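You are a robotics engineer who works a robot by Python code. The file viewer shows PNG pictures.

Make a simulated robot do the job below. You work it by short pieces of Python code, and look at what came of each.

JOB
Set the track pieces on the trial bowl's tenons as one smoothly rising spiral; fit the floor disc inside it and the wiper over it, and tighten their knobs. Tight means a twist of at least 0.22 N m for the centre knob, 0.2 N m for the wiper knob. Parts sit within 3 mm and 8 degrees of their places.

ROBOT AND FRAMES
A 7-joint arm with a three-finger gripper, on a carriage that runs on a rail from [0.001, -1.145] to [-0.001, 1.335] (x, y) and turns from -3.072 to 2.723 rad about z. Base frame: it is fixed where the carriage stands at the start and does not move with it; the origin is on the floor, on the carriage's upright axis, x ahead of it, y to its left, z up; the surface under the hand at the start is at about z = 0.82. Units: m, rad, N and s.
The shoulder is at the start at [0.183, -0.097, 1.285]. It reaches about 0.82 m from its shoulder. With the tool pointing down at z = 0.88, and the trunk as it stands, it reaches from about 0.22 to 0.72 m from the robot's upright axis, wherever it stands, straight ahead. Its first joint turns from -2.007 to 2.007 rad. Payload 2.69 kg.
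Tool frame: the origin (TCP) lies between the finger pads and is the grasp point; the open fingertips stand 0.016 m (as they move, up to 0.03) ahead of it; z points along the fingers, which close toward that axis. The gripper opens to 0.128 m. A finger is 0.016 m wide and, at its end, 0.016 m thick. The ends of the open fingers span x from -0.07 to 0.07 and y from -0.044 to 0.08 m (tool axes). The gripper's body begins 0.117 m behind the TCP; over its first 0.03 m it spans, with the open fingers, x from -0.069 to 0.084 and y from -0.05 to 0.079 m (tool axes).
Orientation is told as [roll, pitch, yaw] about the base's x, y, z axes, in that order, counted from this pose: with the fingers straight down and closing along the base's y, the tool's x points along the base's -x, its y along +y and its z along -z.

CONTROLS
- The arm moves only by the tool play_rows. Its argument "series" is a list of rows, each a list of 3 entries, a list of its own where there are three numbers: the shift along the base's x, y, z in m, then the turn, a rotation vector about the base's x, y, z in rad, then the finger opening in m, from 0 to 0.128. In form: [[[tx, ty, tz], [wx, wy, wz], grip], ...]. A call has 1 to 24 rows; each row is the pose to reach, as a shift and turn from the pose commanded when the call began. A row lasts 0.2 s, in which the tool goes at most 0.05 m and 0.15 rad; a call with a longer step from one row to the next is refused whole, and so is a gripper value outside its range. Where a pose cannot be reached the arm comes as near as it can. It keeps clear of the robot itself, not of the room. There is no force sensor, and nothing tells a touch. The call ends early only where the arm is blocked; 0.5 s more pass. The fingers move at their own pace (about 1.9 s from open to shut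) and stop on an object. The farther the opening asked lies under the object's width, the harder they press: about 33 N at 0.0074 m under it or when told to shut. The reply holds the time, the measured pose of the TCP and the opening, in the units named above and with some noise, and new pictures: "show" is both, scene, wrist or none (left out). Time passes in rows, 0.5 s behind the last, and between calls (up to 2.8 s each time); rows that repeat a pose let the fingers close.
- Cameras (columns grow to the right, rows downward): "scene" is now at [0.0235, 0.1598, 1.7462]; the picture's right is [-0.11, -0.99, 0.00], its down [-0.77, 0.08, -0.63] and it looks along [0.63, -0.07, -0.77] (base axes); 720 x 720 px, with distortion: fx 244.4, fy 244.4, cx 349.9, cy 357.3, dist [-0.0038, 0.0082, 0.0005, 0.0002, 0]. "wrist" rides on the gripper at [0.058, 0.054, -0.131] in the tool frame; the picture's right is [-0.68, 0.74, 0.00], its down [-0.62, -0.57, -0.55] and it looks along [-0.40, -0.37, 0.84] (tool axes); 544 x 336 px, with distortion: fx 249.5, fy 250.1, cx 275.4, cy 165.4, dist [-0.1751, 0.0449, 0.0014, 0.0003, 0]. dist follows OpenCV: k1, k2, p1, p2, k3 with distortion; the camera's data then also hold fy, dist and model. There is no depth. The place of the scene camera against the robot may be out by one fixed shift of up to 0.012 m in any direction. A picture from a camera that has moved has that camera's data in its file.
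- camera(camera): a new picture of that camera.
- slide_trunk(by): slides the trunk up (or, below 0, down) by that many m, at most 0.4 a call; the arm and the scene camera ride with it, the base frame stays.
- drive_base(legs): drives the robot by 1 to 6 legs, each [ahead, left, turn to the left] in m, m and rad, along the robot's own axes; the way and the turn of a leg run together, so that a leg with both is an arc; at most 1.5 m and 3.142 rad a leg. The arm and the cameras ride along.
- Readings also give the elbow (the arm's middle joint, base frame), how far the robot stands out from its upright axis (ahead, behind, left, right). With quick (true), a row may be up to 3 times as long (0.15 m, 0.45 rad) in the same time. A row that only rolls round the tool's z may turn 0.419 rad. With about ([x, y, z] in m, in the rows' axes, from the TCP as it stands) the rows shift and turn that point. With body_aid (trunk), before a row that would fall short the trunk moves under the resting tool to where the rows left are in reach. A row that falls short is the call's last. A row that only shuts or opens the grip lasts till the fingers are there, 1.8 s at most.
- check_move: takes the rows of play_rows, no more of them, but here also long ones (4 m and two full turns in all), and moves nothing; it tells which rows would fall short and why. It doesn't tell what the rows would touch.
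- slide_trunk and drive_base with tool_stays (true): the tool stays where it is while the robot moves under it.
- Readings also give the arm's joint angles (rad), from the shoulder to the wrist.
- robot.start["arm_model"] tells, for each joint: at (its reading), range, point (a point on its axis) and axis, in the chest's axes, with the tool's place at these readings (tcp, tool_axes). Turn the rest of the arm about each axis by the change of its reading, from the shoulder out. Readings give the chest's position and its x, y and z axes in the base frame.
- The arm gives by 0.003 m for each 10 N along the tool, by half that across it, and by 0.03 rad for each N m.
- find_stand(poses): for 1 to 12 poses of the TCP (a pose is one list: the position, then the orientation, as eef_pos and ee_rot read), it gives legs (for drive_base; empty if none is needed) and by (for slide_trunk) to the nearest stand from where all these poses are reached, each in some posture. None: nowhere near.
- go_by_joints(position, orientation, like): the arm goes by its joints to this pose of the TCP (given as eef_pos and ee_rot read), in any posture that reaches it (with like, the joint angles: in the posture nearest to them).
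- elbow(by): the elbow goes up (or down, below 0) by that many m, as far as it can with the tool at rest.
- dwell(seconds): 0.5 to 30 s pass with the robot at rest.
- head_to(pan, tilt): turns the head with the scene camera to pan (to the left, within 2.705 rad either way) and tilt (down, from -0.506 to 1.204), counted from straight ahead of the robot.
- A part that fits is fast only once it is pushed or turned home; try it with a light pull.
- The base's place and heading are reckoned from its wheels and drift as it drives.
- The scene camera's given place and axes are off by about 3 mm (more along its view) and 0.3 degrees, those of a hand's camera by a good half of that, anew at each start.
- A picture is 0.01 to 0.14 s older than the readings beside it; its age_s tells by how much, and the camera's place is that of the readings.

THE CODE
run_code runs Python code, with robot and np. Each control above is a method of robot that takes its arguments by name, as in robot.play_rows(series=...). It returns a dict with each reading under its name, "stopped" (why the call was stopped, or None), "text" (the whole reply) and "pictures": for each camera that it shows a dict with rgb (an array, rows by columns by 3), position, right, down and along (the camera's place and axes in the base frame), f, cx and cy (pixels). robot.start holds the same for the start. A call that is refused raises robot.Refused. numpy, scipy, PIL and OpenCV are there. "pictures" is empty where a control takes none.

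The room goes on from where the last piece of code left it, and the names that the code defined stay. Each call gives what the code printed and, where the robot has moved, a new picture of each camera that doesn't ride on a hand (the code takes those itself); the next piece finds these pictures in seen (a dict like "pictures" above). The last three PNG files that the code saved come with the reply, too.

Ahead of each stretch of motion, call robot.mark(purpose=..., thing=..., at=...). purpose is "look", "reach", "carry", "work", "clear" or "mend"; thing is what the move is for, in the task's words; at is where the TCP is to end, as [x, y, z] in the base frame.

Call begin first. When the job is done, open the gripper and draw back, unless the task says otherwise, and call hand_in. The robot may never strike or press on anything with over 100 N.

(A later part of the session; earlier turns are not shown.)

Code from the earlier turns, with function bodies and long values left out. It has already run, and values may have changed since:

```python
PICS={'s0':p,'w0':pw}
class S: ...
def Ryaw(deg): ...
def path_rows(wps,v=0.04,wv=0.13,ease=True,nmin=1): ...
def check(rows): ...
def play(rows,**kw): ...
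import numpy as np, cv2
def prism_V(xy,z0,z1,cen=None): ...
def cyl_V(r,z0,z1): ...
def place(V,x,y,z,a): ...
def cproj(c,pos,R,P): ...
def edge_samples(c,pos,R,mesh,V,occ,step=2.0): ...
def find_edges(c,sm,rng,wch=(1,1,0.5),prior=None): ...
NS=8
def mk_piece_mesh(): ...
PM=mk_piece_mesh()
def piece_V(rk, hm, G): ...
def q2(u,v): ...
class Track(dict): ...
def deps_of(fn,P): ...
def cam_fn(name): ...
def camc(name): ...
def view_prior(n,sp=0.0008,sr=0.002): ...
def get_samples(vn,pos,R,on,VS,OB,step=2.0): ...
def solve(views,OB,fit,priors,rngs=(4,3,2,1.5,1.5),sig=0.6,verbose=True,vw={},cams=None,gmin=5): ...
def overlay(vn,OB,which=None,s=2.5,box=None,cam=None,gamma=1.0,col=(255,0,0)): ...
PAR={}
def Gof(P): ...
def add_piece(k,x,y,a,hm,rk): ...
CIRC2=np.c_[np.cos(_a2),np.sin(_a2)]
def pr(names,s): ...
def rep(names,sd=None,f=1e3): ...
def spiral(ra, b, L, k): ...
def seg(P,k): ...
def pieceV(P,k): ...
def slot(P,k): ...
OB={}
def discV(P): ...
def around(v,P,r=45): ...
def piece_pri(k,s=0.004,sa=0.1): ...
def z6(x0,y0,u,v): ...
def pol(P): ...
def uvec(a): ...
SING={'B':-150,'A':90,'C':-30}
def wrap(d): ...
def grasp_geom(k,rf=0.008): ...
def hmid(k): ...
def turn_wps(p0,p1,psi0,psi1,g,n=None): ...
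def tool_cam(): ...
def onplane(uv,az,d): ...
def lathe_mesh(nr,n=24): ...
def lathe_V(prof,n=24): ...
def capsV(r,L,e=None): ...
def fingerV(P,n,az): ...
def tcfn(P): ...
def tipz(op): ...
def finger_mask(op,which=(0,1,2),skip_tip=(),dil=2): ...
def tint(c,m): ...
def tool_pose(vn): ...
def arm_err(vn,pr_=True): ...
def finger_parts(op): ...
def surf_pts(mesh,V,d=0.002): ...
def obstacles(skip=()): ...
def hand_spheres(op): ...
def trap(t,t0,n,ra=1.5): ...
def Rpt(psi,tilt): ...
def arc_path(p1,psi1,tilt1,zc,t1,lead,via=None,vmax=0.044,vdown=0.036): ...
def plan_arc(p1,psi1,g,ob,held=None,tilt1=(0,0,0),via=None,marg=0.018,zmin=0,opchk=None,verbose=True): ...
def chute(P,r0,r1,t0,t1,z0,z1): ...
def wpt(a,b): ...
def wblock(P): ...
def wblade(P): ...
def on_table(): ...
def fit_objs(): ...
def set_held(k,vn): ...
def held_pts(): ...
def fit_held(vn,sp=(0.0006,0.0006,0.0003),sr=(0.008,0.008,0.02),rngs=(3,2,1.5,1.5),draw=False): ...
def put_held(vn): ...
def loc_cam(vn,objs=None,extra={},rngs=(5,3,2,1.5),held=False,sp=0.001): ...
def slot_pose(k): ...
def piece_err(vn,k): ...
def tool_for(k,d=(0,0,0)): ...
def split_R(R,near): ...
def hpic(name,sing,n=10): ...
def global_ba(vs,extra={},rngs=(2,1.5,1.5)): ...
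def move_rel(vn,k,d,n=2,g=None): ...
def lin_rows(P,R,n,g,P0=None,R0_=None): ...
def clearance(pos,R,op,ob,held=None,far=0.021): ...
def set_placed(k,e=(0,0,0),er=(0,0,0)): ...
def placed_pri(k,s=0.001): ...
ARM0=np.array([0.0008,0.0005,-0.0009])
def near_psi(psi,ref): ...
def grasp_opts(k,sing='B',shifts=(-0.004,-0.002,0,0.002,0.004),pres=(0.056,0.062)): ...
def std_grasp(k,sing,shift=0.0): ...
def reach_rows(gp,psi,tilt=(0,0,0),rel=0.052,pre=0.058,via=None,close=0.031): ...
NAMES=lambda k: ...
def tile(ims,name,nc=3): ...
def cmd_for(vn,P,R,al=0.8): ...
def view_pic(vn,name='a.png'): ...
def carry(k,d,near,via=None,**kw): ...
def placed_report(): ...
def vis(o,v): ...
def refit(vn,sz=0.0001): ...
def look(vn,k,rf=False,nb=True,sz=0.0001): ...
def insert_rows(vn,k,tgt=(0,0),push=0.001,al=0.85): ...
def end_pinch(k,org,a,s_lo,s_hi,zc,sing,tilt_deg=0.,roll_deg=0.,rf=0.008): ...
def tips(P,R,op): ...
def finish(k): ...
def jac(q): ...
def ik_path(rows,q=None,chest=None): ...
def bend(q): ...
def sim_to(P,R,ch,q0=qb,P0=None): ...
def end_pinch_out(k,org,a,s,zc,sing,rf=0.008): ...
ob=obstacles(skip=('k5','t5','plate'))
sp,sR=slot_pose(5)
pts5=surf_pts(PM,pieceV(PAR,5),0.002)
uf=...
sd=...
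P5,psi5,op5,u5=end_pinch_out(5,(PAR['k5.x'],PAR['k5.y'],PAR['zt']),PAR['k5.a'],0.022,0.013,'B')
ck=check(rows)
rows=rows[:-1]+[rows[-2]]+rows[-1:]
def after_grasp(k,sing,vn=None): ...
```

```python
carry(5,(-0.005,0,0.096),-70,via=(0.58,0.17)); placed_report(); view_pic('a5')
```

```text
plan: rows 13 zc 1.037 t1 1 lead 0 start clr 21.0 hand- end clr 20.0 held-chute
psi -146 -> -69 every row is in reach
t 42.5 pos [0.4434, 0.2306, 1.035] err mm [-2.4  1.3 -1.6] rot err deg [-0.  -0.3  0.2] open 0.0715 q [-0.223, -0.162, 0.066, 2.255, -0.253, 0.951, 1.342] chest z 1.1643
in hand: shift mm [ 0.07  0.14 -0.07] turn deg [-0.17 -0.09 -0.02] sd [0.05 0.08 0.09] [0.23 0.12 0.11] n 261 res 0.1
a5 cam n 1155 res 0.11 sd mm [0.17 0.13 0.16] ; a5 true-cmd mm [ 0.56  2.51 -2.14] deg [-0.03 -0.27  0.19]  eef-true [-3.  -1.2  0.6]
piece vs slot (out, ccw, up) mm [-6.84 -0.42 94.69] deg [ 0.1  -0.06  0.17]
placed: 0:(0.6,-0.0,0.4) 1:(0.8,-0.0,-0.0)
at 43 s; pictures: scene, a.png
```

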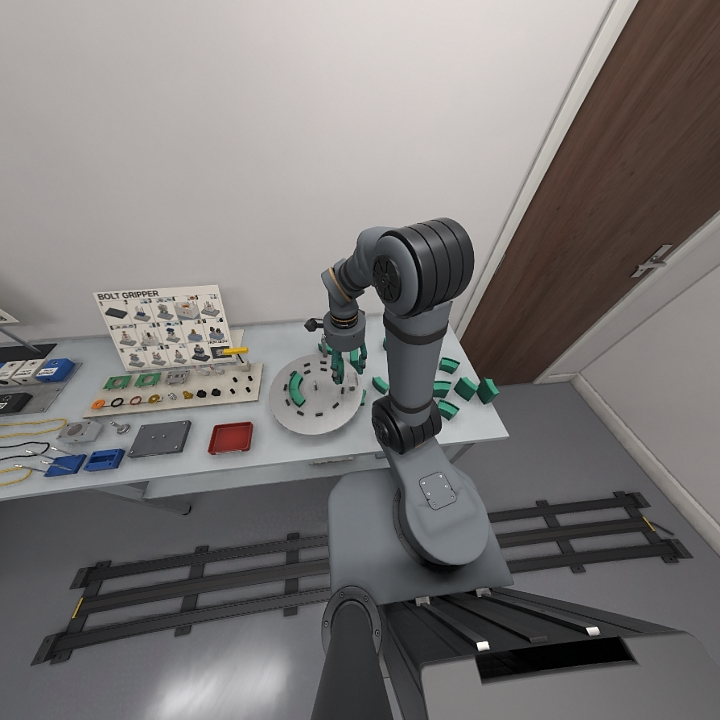

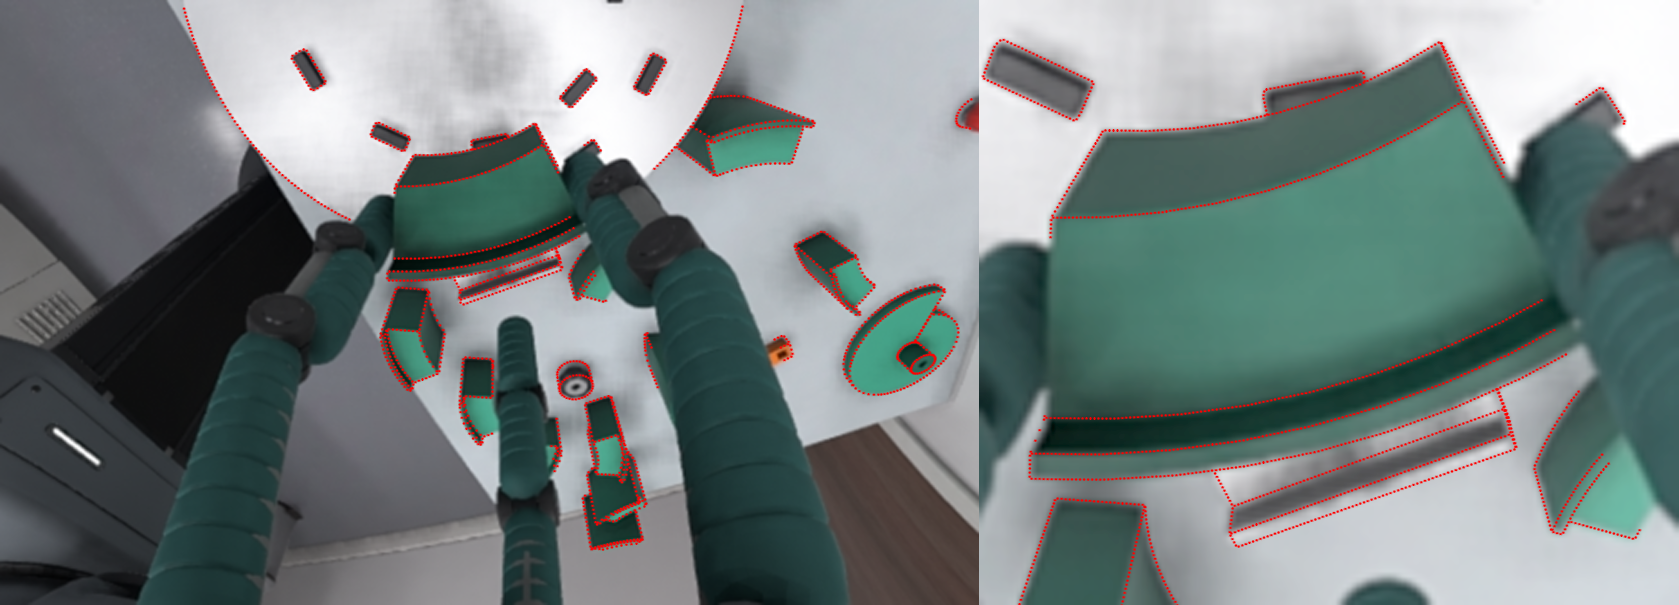

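```python
def seq_rows(vn,k,steps):
    rows=[]; P0,R0_=S.pos,S.R
    for d,n,al in steps:
        P,R=cmd_for(vn,*tool_for(k,d),al=al); rows+=lin_rows(P,R,n,S.g,P0,R0_); P0,R0_=P,R
    return rows
rows=seq_rows('a5',5,[((-0.0045,0,0.088),1,0.9),((-0.0045,0,0.024),4,0.5),((-0.001,0,0.012),1,0.5),((0,0,0.0095),1,0.5)])
ob=obstacles(); print([round(clearance(q+ARM0,R,0.0715,ob,held_pts())[0]*1e3,1) for q,R,g in rows],check(rows)['text'])
play(rows); look('b5',5,True); placed_report(); view_pic('b5')
```

```text
[11.9, 3.1, 3.3, 3.5, 3.8, 6.5, 4.0] every row is in reach
t 44.3 pos [0.4461, 0.2241, 0.95] err mm [ 1.3  0.6 -0.7] rot err deg [-0.1  0.2 -0.3] open 0.0715 q [-0.223, -0.127, 0.305, 2.407, -0.12, 0.501, 1.435] chest z 1.1643
in hand: shift mm [ 0.04  0.2  -0.06] turn deg [-0.09  0.02  0.02] sd [0.05 0.09 0.09] [0.23 0.12 0.11] n 260 res 0.1
b5 cam n 1238 res 0.12 sd mm [0.11 0.07 0.07] ; b5 true-cmd mm [ 1.61  0.76 -0.91] deg [-0.03  0.18 -0.22]  eef-true [-0.4 -0.1  0.2]
piece vs slot (out, ccw, up) mm [ 0.53  0.98 10.1 ] deg [-0.35  0.02 -0.37]
placed: 0:(0.6,-0.0,0.4) 1:(0.8,-0.0,-0.0)
at 44 s; pictures: scene, a.png
```

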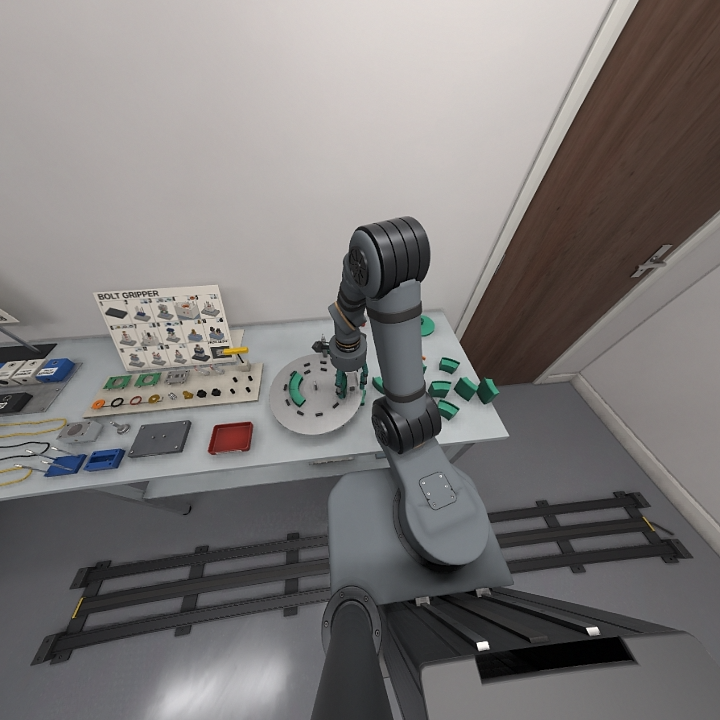

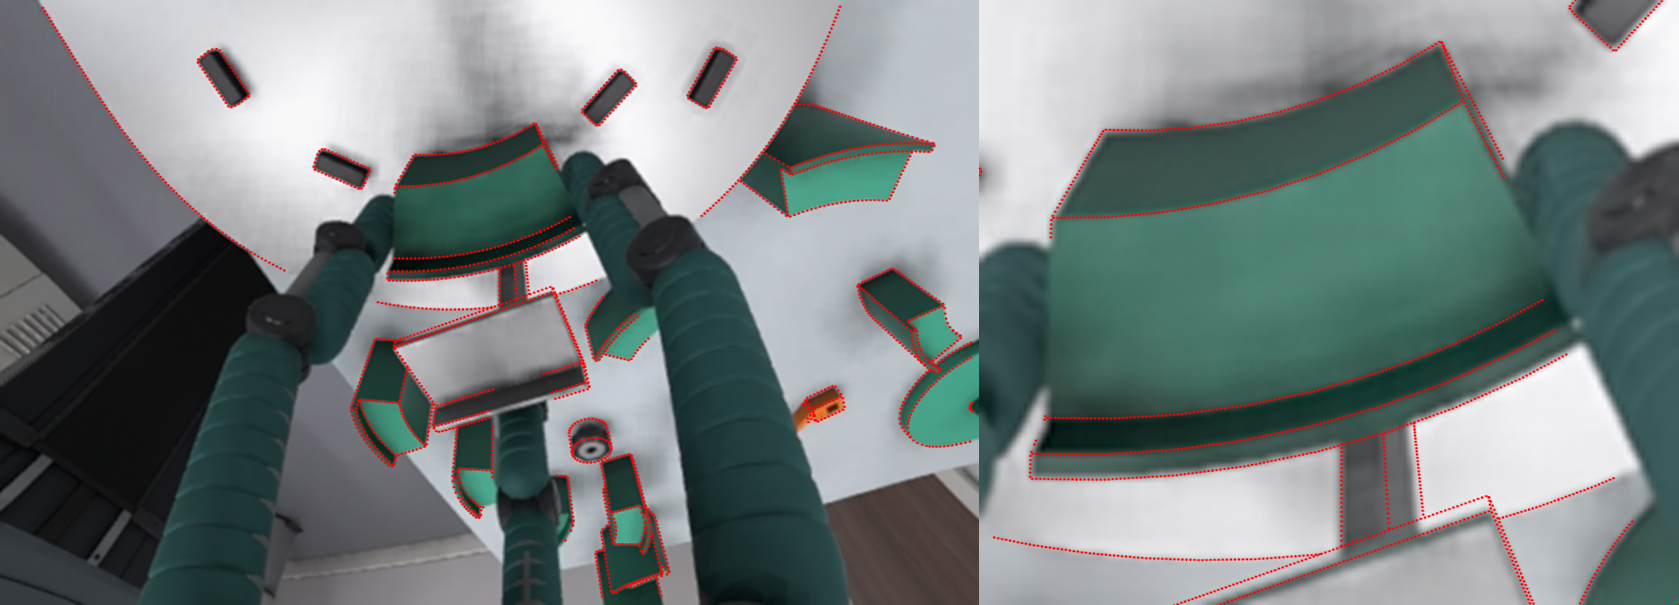

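```python
play(insert_rows('b5',5,(0.0002,0),al=0.9)); look('c5',5,True); placed_report()
```

```text
piece vs slot (out, ccw, up) mm [ 0.53  0.98 10.1 ] deg [-0.35  0.02 -0.37]
t 45.4 pos [0.4438, 0.2244, 0.9404] err mm [-0.1  0.3  0.8] rot err deg [ 0.   0.1 -0. ] open 0.0715 q [-0.23, -0.126, 0.337, 2.428, -0.108, 0.433, 1.454] chest z 1.1644
in hand: shift mm [ 0.05  0.2  -0.05] turn deg [-0.05 -0.    0.06] sd [0.05 0.09 0.09] [0.23 0.11 0.11] n 263 res 0.1
c5 cam n 1260 res 0.13 sd mm [0.1  0.06 0.07] ; c5 true-cmd mm [ 1.92  1.2  -0.35] deg [ 0.06  0.14 -0.12]  eef-true [-2.  -0.9  1.1]
piece vs slot (out, ccw, up) mm [-0.38  0.28 -0.39] deg [0.06 0.07 0.14]
placed: 0:(0.6,-0.0,0.4) 1:(0.8,-0.0,-0.0)
at 45 s; pictures: scene
```

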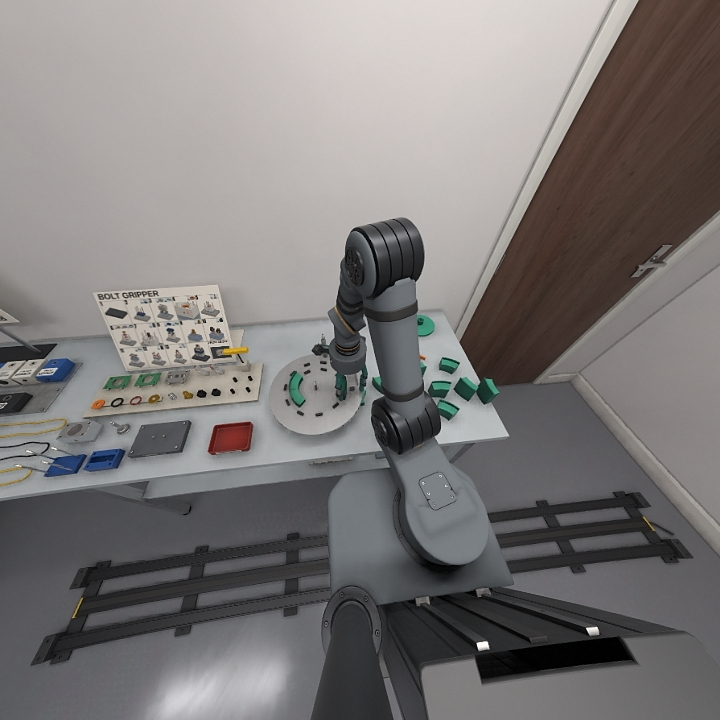

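```python
finish(5)
OB['drum']['fn']=lambda P: place(prism_V(CIRC2*0.105,P['zt'],P['B.z']-P['B.t']),P['B.x'],P['B.y'],0,0)
sd,_=solve(['g1','g5','b5','c5'],OB,['k2'],piece_pri(2),rngs=(2,1.5,1.2)); rep(['k2.x','k2.y','k2.a'],sd)
org=(PAR['k2.x'],PAR['k2.y'],PAR['zt'])
PP,ppsi,ptv,pop,pu=end_pinch(2,org,PAR['k2.a'],0.0055,0.0055,0.0125,'C',9,-2); PR=Rpt(ppsi,ptv)
pre=PP-0.022*pu+[0,0,0.006]
hi=np.r_[pre[:2],1.03]
rows=reach_rows(hi,ppsi,ptv,rel=0.083,pre=0.083,close=None); rows=[(q,R,0.083 if i<9 else round(pop+0.012,4)) for i,(q,R,g) in enumerate(rows)]
print(check(rows)['text']); print(np.array([list(r[0])+[r[2]] for r in rows]).round(3).T)
ob=obstacles(); print([ (round(z,3),round(clearance(np.r_[pre[:2],z],PR,pop+0.012,ob)[0]*1e3,1)) for z in np.arange(1.03,0.86,-0.02)])
```

```text
piece vs slot (out, ccw, up) mm [-0.38  0.28 -0.39] deg [0.06 0.07 0.14]
g1 n 125 med res 0.11 | g5 n 48 med res 0.13 | 
k2.x=457.38±0.16  k2.y=183.46±0.09  k2.a=1229.23±3.74
plan: rows 17 zc 1.031 t1 1 lead 0 start clr 3.0 hand-k5 end clr 21.0 hand-
every row is in reach
[[0.444 0.444 0.444 0.443 0.443 0.443 0.442 0.442 0.441 0.441 0.441 0.44  0.44  0.439 0.439 0.439 0.438 0.438]
 [0.224 0.224 0.222 0.216 0.209 0.202 0.195 0.188 0.181 0.174 0.167 0.16  0.153 0.147 0.14  0.133 0.126 0.124]
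 [0.94  0.955 0.993 1.025 1.031 1.031 1.031 1.031 1.031 1.031 1.031 1.031 1.031 1.031 1.031 1.031 1.031 1.031]
 [0.083 0.083 0.083 0.083 0.083 0.083 0.083 0.083 0.083 0.072 0.072 0.072 0.072 0.072 0.072 0.072 0.072 0.072]]
[(np.float64(1.03), 21.0), (np.float64(1.01), 21.0), (np.float64(0.99), 21.0), (np.float64(0.97), 21.0), (np.float64(0.95), 21.0), (np.float64(0.93), 19.9), (np.float64(0.91), 17.6), (np.float64(0.89), 16.5), (np.float64(0.87), 12.7)]
at 45 s; pictures: scene
```

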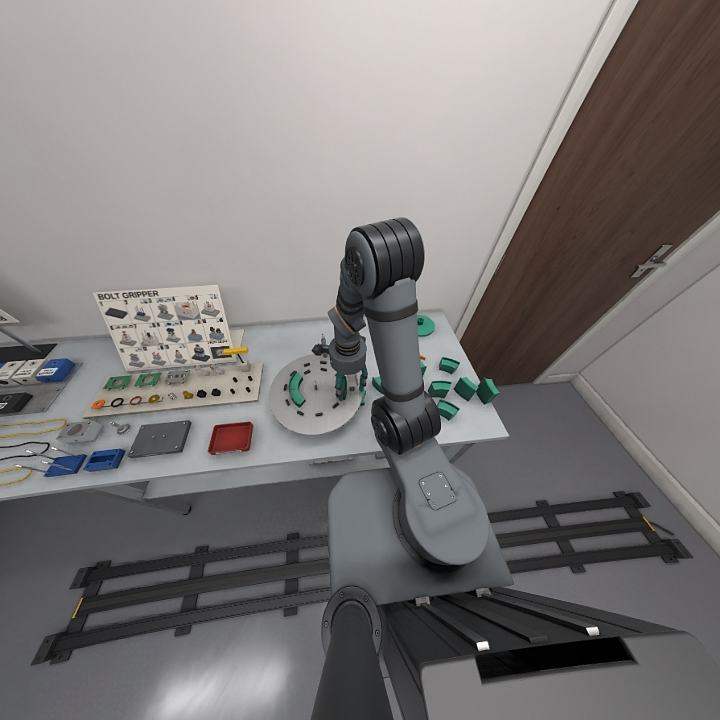

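```python
robot.mark(purpose='reach',thing=NAMES(2),at=[float(x) for x in PP])
play(rows); S.psi=ppsi
def trunk(by,**kw):
    r=robot.slide_trunk(by=by,**kw); S.last=r
    if not kw.get('tool_stays'): S.pos=S.pos+[0,0,by]
    print('trunk',r['stopped'],r['eef_pos'],np.round((np.array(r['eef_pos'])-S.pos)*1e3,1),r['joint angles'],r['chest position'])
trunk(-0.07)
rows=path_rows([(pre-ARM0,PR,S.g)],v=0.028); print(check(rows)['text']); print(ik_path(rows).round(2))
```

```text
t 49.5 pos [0.4386, 0.124, 1.0314] err mm [ 0.6 -0.2  0.5] rot err deg [-0.   0.1  0.1] open 0.0715 q [0.435, -0.661, -0.005, 2.386, -0.005, 0.771, -0.881] chest z 1.1643
trunk None [0.4384, 0.1254, 0.961] [0.4 1.2 0.1] [0.456, -0.695, 0.002, 2.375, -0.009, 0.773, -0.864] [-0.0002, 0.1024, 1.0956]
every row is in reach
[[ 0.46 -0.7   0.04  2.41  0.03  0.7  -0.87  0.  ]
 [ 0.46 -0.7   0.11  2.46  0.11  0.56 -0.88  0.  ]
 [ 0.48 -0.72  0.19  2.49  0.22  0.43 -0.92  0.  ]
 [ 0.51 -0.78  0.28  2.51  0.38  0.31 -1.01  0.  ]
 [ 0.55 -0.83  0.34  2.5   0.48  0.25 -1.07  0.  ]]
at 51 s; pictures: scene
```

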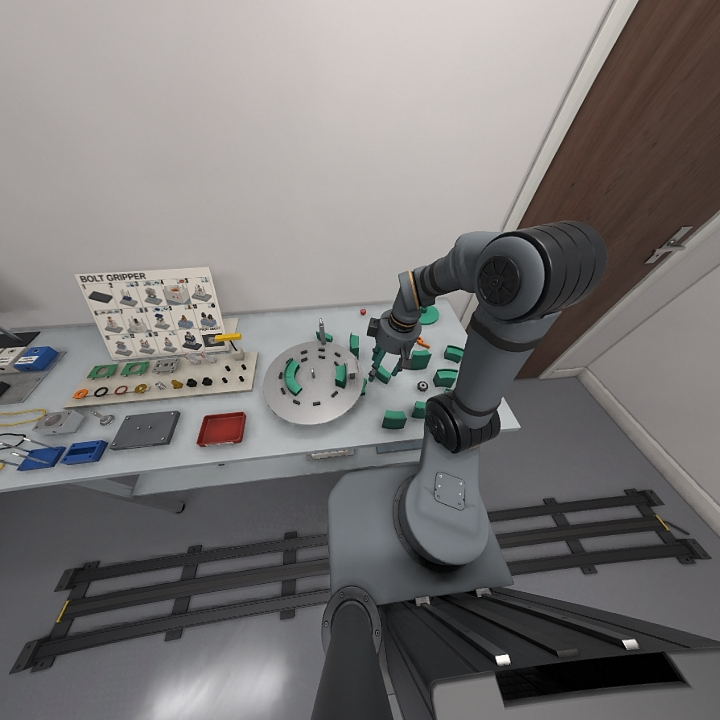

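```python
play(rows); c=hpic('h2','C'); loc_cam('h2',extra=piece_pri(2,0.001,0.02)); rep(['k2.x','k2.y','k2.a']); view_pic('h2')
org=(PAR['k2.x'],PAR['k2.y'],PAR['zt'])
PP,ppsi,ptv,pop,pu=end_pinch(2,org,PAR['k2.a'],0.0055,0.0055,0.0125,'C',9,-2); PR=Rpt(ppsi,ptv)
Pc,Rc=cmd_for('h2',PP,PR)
rows=lin_rows(Pc-0.008*pu,Rc,1,S.g)+lin_rows(Pc-0.002*pu,Rc,2,S.g,Pc-0.008*pu,Rc)+[(Pc-0.001*pu,Rc,S.g),(Pc-0.001*pu,Rc,round(pop-0.010,4))]
drag=np.array([-0.022,-0.062,0.003])
rows2=lin_rows(Pc+drag,Rc,4,round(pop-0.010,4),Pc,Rc)
print(check(rows+rows2)['text']); print(ik_path(rows+rows2).round(2))
```

```text
t 52.3 pos [0.4382, 0.1242, 0.8672] err mm [0.2 0.  0.8] rot err deg [-0.2  0.2 -0.2] open 0.0715 q [0.6, -0.908, 0.351, 2.466, 0.415, 0.274, -0.986] chest z 1.0953
h2 cam n 1343 res 0.17 sd mm [0.04 0.07 0.05] ; h2 true-cmd mm [ 2.31  1.85 -1.08] deg [-0.11  0.31 -0.13]  eef-true [-2.2 -1.8  1.9]
k2.x=457.65  k2.y=183.57  k2.a=1231.66
every row is in reach
[[ 0.6  -0.95  0.38  2.45  0.48  0.24 -1.    0.  ]
 [ 0.59 -0.94  0.38  2.45  0.48  0.24 -0.99  0.  ]
 [ 0.58 -0.94  0.38  2.45  0.47  0.24 -0.98  0.  ]
 [ 0.58 -0.94  0.39  2.45  0.47  0.24 -0.98  0.  ]
 [ 0.58 -0.94  0.39  2.45  0.47  0.24 -0.98  0.  ]
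 [ 0.63 -0.96  0.38  2.46  0.49  0.24 -1.02  0.  ]
 [ 0.68 -0.98  0.37  2.47  0.51  0.24 -1.08  0.  ]
 [ 0.74 -1.    0.36  2.48  0.52  0.25 -1.13  0.  ]
 [ 0.79 -1.01  0.35  2.49  0.53  0.25 -1.18  0.  ]]
at 52 s; pictures: scene, a.png
```

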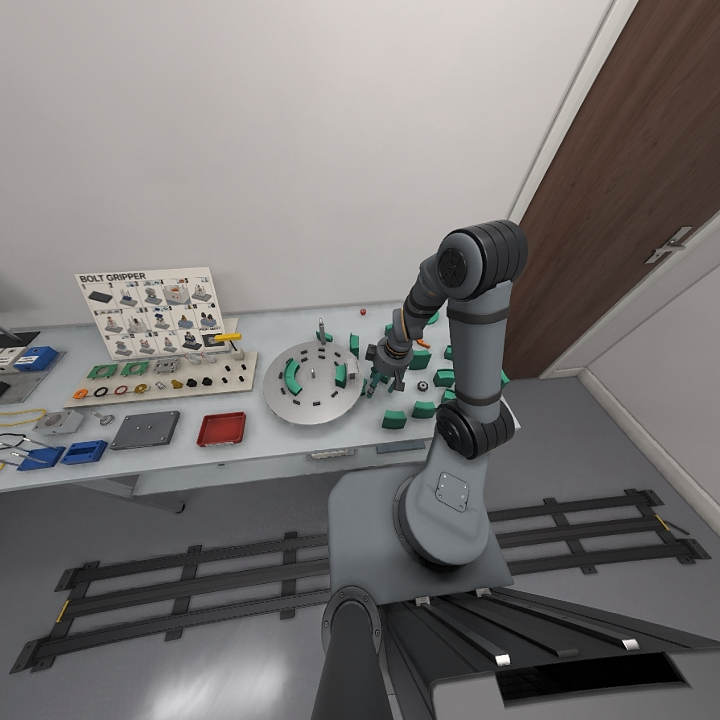

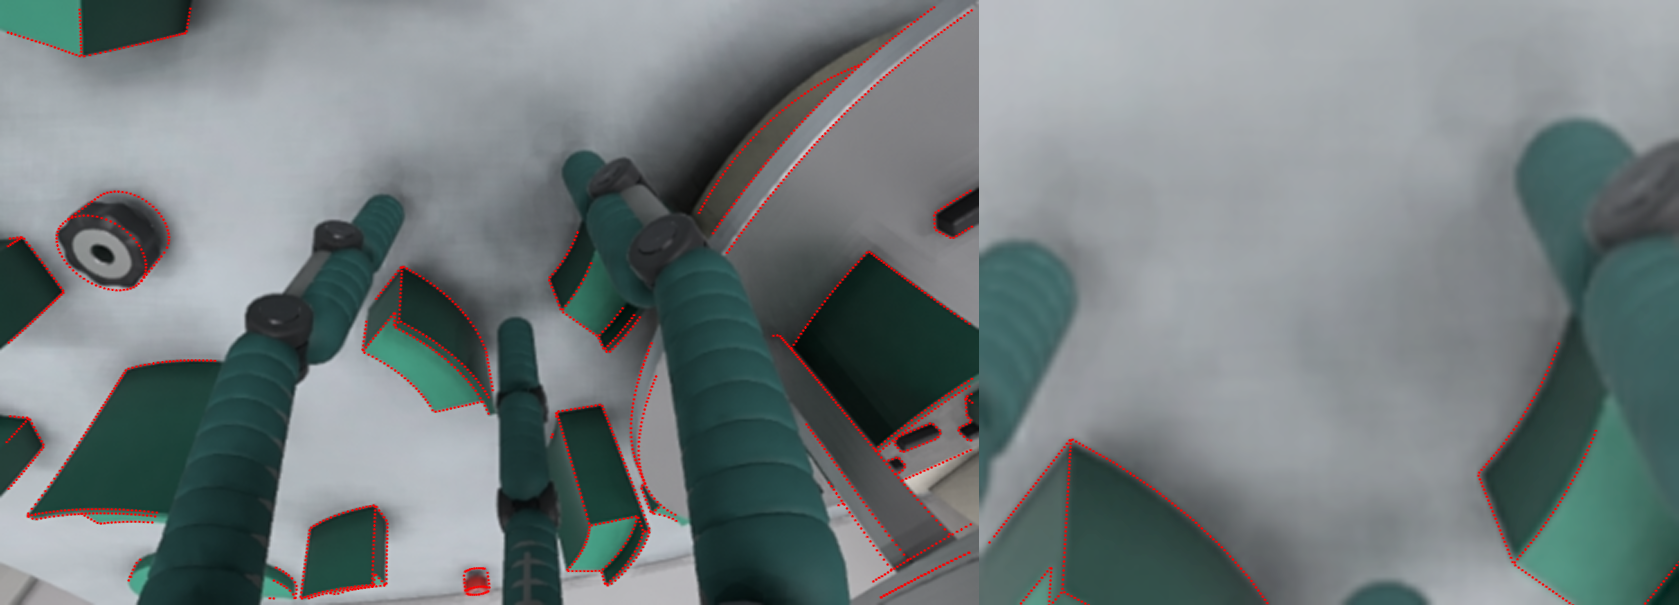

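```python
gq=round(pop-0.010,4); drag=np.array([-0.043,-0.055,0.002])
rows=lin_rows(Pc-0.009*pu,Rc,1,S.g)+lin_rows(Pc-0.0025*pu,Rc,2,S.g,Pc-0.009*pu,Rc)+[(Pc-0.0015*pu,Rc,S.g),(Pc-0.0015*pu,Rc,gq)]
p0=Pc-0.0015*pu; rows+=[(p0+np.array([-0.003,-0.008,0.001]),Rc,gq)]+lin_rows(p0+drag,Rc,4,gq,p0+np.array([-0.003,-0.008,0.001]),Rc)
ob=obstacles(skip=('k2',)); e=tool_pose('h2')[0]-PICS['h2']['cpos']
print([(round(x[0]*1e3,1),str(x[1])[5:]) for x in [clearance(q+e,R,max(g,pop),ob) for q,R,g in rows]]); print(check(rows)['text']); print(ik_path(rows).round(2)[-1])
play(rows[:5]); c=hpic('p2','C'); loc_cam('p2',extra=piece_pri(2,0.002,0.03)); rep(['k2.x','k2.y','k2.a'])
assert abs(S.last['opening']-pop)<0.004
robot.mark(purpose='carry',thing=NAMES(2)+', out from under the rim',at=[float(x) for x in PP+drag])
play(rows[5:]); PAR['k2.x']+=drag[0]; PAR['k2.y']+=drag[1]
c=hpic('q2','C'); loc_cam('q2',objs=[o for o in fit_objs() if o!='k2']); 
sd,st_=solve(['q2'],OB,['k2'],piece_pri(2,0.003,0.05),rngs=(5,3,2,1.5),gmin=2); rep(['k2.x','k2.y','k2.a'],sd); view_pic('q2')
```

```text
[(8.3, 'plate'), (6.6, 'plate'), (3.4, 'plate'), (2.4, 'plate'), (4.9, 'plate'), (10.5, 'plate'), (17.9, 'k4'), (15.3, 'k4'), (14.4, 'k4'), (15.9, 'k4')]
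every row is in reach
[ 0.84 -1.13  0.34  2.54  0.63  0.21 -1.2   0.  ]
t 54.4 pos [0.4445, 0.1433, 0.8601] err mm [ 1.5  0.5 -0.4] rot err deg [ 0.1 -0.1  0.2] open 0.0591 q [0.661, -1.051, 0.401, 2.402, 0.4, 0.262, -0.888] chest z 1.0953
p2 cam n 1214 res 0.23 sd mm [0.05 0.08 0.06] ; p2 true-cmd mm [ 2.25  2.32 -0.31] deg [ 0.09 -0.02  0.04]  eef-true [-0.8 -1.9 -0.1]
k2.x=457.52  k2.y=183.08  k2.a=1227.86
t 56.0 pos [0.4016, 0.0892, 0.8623] err mm [ 1.6  1.4 -0.2] rot err deg [-0.   0.   0.1] open 0.0591 q [1.066, -1.4, 0.389, 2.398, 0.375, 0.291, -0.935] chest z 1.0928
q2 cam n 1496 res 0.17 sd mm [0.03 0.05 0.04] ; q2 true-cmd mm [ 1.92  2.57 -0.26] deg [0.08 0.   0.12]  eef-true [-0.4 -1.2  0. ]
q2 n 103 med res 0.2 | 
k2.x=416.10±0.16  k2.y=128.91±0.08  k2.a=1234.08±4.08
at 56 s; pictures: scene, a.png
```

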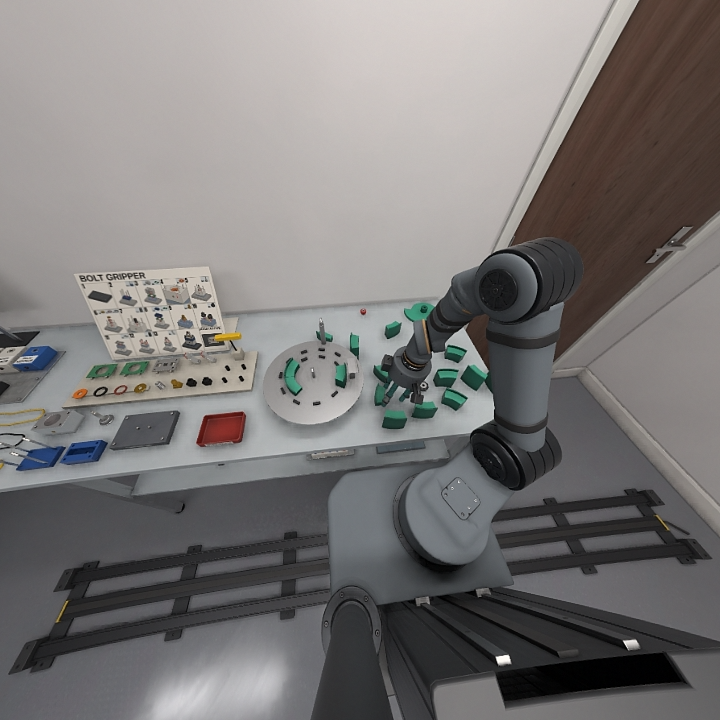

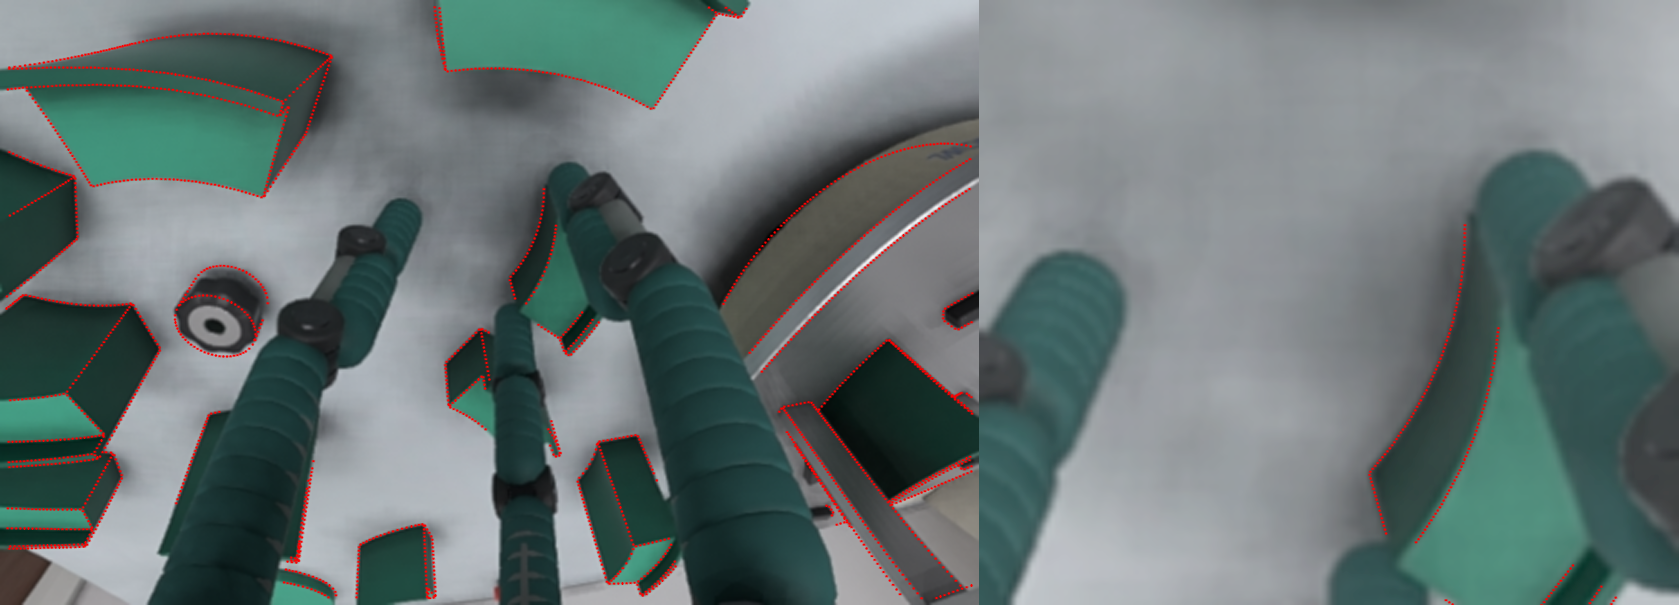

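```python
PAR['k2.x']-=0.0009
ARM0=np.array([0.0015,0.0014,-0.0009])
grasp_opts(2,'C',shifts=(-0.002,0,0.002),pres=(0.058,))
gp,psi=std_grasp(2,'C',0.0)
keep=(S.pos.copy(),S.R.copy(),S.g); first=[(S.pos-[0,0,0.002],S.R,S.g),(S.pos-[0,0,0.002],S.R,0.069)]
S.pos=S.pos-[0,0,0.002]
r_=plan_arc(gp-ARM0,psi,0.060,obstacles(),None,(0,0,0),opchk=0.066,marg=0.008,zmin=0.895)
S.pos=keep[0]
r_=[(q,R,0.069 if i<2 else 0.060) for i,(q,R,g) in enumerate(r_)]
rows=first+r_+[r_[-1],(r_[-1][0],r_[-1][1],0.031)]
print(check(rows)['text']); print(np.array([list(r[0])+[r[2]] for r in rows]).round(3).T)
```

```text
C shift -0.002 psi 46 -> -2 pick [(10.2, 'chlip')] place [(2.5, 't12'), (1.6, 't11')]
C shift 0 psi 44 -> -4 pick [(10.8, 'chlip')] place [(2.8, 't12'), (2.5, 't11')]
C shift 0.002 psi 43 -> -5 pick [(11.5, 'chlip')] place [(3.7, 't12'), (3.9, 't11')]
plan: rows 6 zc 0.895 t1 1 lead 2 start clr 1.8 hand-k2 end clr 7.4 hand-k2
every row is in reach
[[0.4   0.4   0.4   0.403 0.413 0.416 0.416 0.416 0.416 0.416]
 [0.088 0.088 0.088 0.098 0.124 0.133 0.133 0.133 0.133 0.133]
 [0.861 0.861 0.875 0.895 0.895 0.888 0.868 0.86  0.86  0.86 ]
 [0.05  0.069 0.069 0.069 0.06  0.06  0.06  0.06  0.06  0.031]]
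at 56 s; pictures: scene
```

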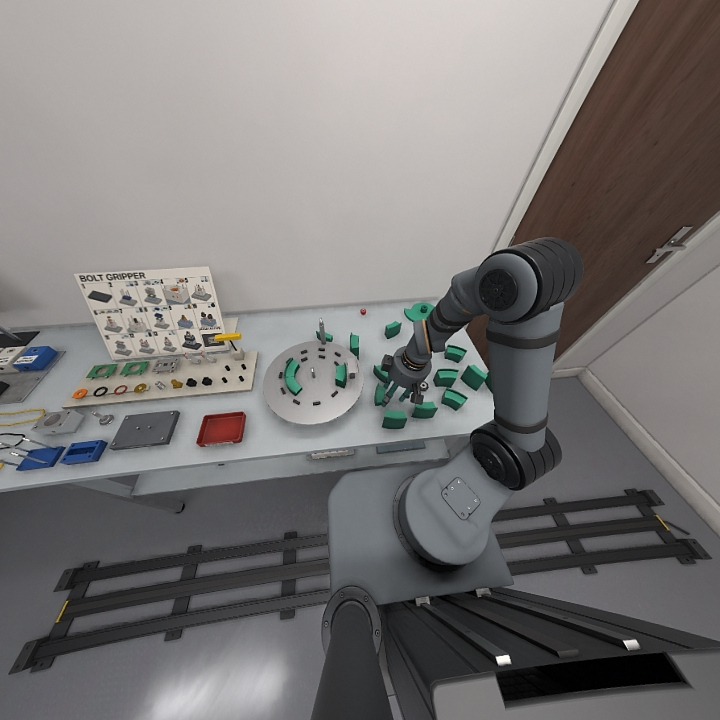

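```python
robot.mark(purpose='reach',thing=NAMES(2),at=[float(x) for x in gp])
play(rows); S.psi=psi; after_grasp(2,'C')
```

```text
t 59.2 pos [0.4155, 0.1332, 0.8594] err mm [-0.1  0.4 -0.4] rot err deg [-0.  -0.2 -0.1] open 0.0399 q [0.853, -1.389, 0.478, 2.234, -0.129, 0.492, -0.358] chest z 1.0982
g2 cam n 1408 res 0.21 sd mm [0.04 0.06 0.04] ; g2 true-cmd mm [ 1.93  1.88 -1.05] deg [ 0.03 -0.06 -0.2 ]  eef-true [-2.  -1.5  0.6]
piece moved [0.01 0.76] 0.76 sd [0.05 0.05 2.2 ] [119.     0.09  87.74 102.  ]
at 59 s; pictures: scene, a.png
```

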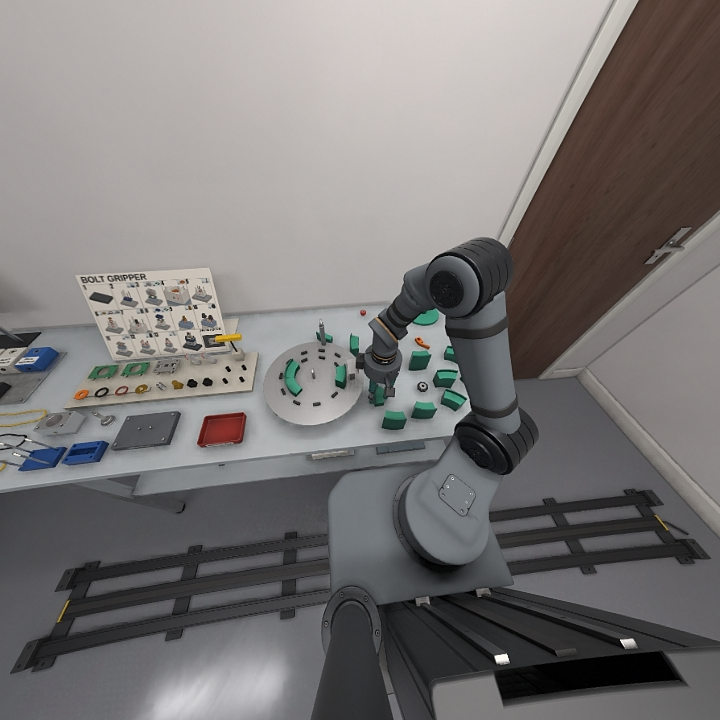

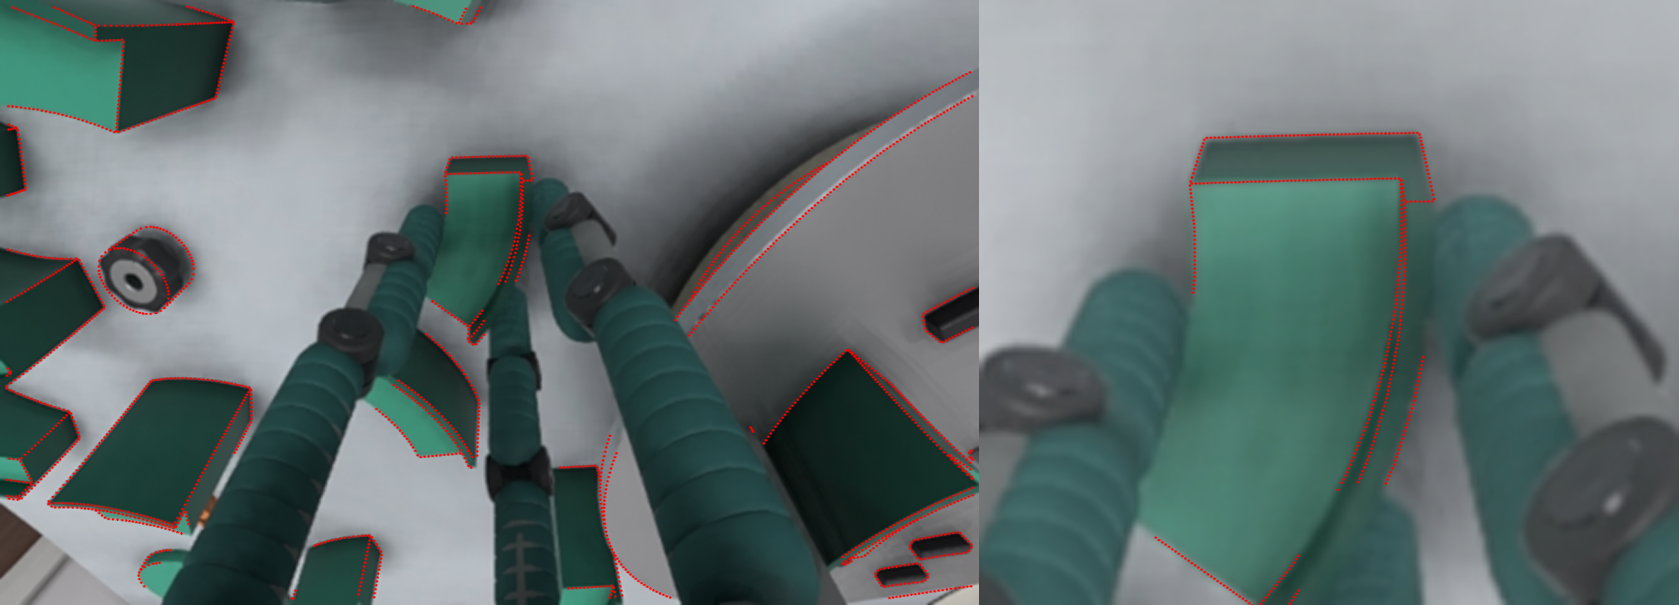

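```python
def place_steps(k,tgt=(0.0002,0),al=0.85):
    play(move_rel(S.vn,k,(tgt[0]+0.0002,tgt[1]-0.0003,0.009),2)); e,er=look(f'b{k}',k,True)
    if np.abs(e[:2]*1e3).max()>2.2 or np.abs(er).max()>1.5: raise RuntimeError('not lined up')
    play(insert_rows(S.vn,k,tgt,al=al)); e,er=look(f'c{k}',k,True); placed_report(); view_pic(S.vn); return e,er
e,er=carry(2,(0.003,-0.004,0.011),-4,via=(0.5,0.2))
assert np.abs(e[:2]-[0.003,-0.004]).max()<0.005 and e[2]>0.007
place_steps(2)
```

```text
plan: rows 14 zc 1.054 t1 4 lead 1 start clr 12.3 hand-chlip end clr 5.9 held-t2
psi 44 -> -5 every row is in reach
t 62.6 pos [0.5468, 0.3587, 0.9469] err mm [ 0.4 -0.5 -2.5] rot err deg [ 0.  -0.1  0.1] open 0.0397 q [0.206, -0.925, 0.703, 1.283, -0.387, 1.365, 0.414] chest z 1.093
in hand: shift mm [-0.03  0.03  0.01] turn deg [ 0.16 -0.17  0.18] sd [0.09 0.07 0.09] [0.21 0.39 0.15] n 120 res 0.09
a2 cam n 1518 res 0.12 sd mm [0.12 0.08 0.09] ; a2 true-cmd mm [ 1.04  1.65 -2.01] deg [ 0.06 -0.02  0.14]  eef-true [-0.6 -2.1 -0.5]
piece vs slot (out, ccw, up) mm [ 2.71 -3.51  9.9 ] deg [ 0.21 -0.21  0.32]
t 63.2 pos [0.5427, 0.3617, 0.9472] err mm [-0.3  0.2 -1. ] rot err deg [ 0.4 -0.2 -0.1] open 0.0397 q [0.208, -0.934, 0.7, 1.29, -0.386, 1.358, 0.433] chest z 1.093
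in hand: shift mm [ 0.17 -0.1  -0.02] turn deg [ 0.01 -1.12  0.56] sd [0.11 0.07 0.1 ] [0.21 0.43 0.16] n 116 res 0.17
b2 cam n 1548 res 0.14 sd mm [0.12 0.08 0.09] ; b2 true-cmd mm [ 1.35  1.09 -1.08] deg [ 0.34 -0.15 -0.05]  eef-true [-1.6 -0.8  0.1]
piece vs slot (out, ccw, up) mm [ 0.92 -0.86  9.65] deg [ 0.06 -1.18  0.2 ]
piece vs slot (out, ccw, up) mm [ 0.92 -0.86  9.65] deg [ 0.06 -1.18  0.2 ]
t 64.3 pos [0.5447, 0.3635, 0.9381] err mm [2.  1.2 0.7] rot err deg [-0.1 -0.   0.3] open 0.0397 q [0.187, -0.909, 0.733, 1.271, -0.389, 1.372, 0.422] chest z 1.093
in hand: shift mm [ 0.02  0.01 -0.01] turn deg [ 0.1  -0.21  0.1 ] sd [0.14 0.09 0.1 ] [0.23 0.54 0.15] n 97 res 0.09
c2 cam n 1532 res 0.14 sd mm [0.12 0.08 0.08] ; c2 true-cmd mm [ 1.7   1.85 -0.49] deg [-0.11 -0.07  0.22]  eef-true [ 0.3 -0.6  1.2]
piece vs slot (out, ccw, up) mm [ 0.3   0.37 -0.39] deg [-0.3   1.15 -0.2 ]
placed: 0:(0.4,-1.2,-0.4) 1:(0.5,-1.0,-1.3) 5:(-0.9,0.1,0.0)
at 64 s; pictures: scene, a.png
```

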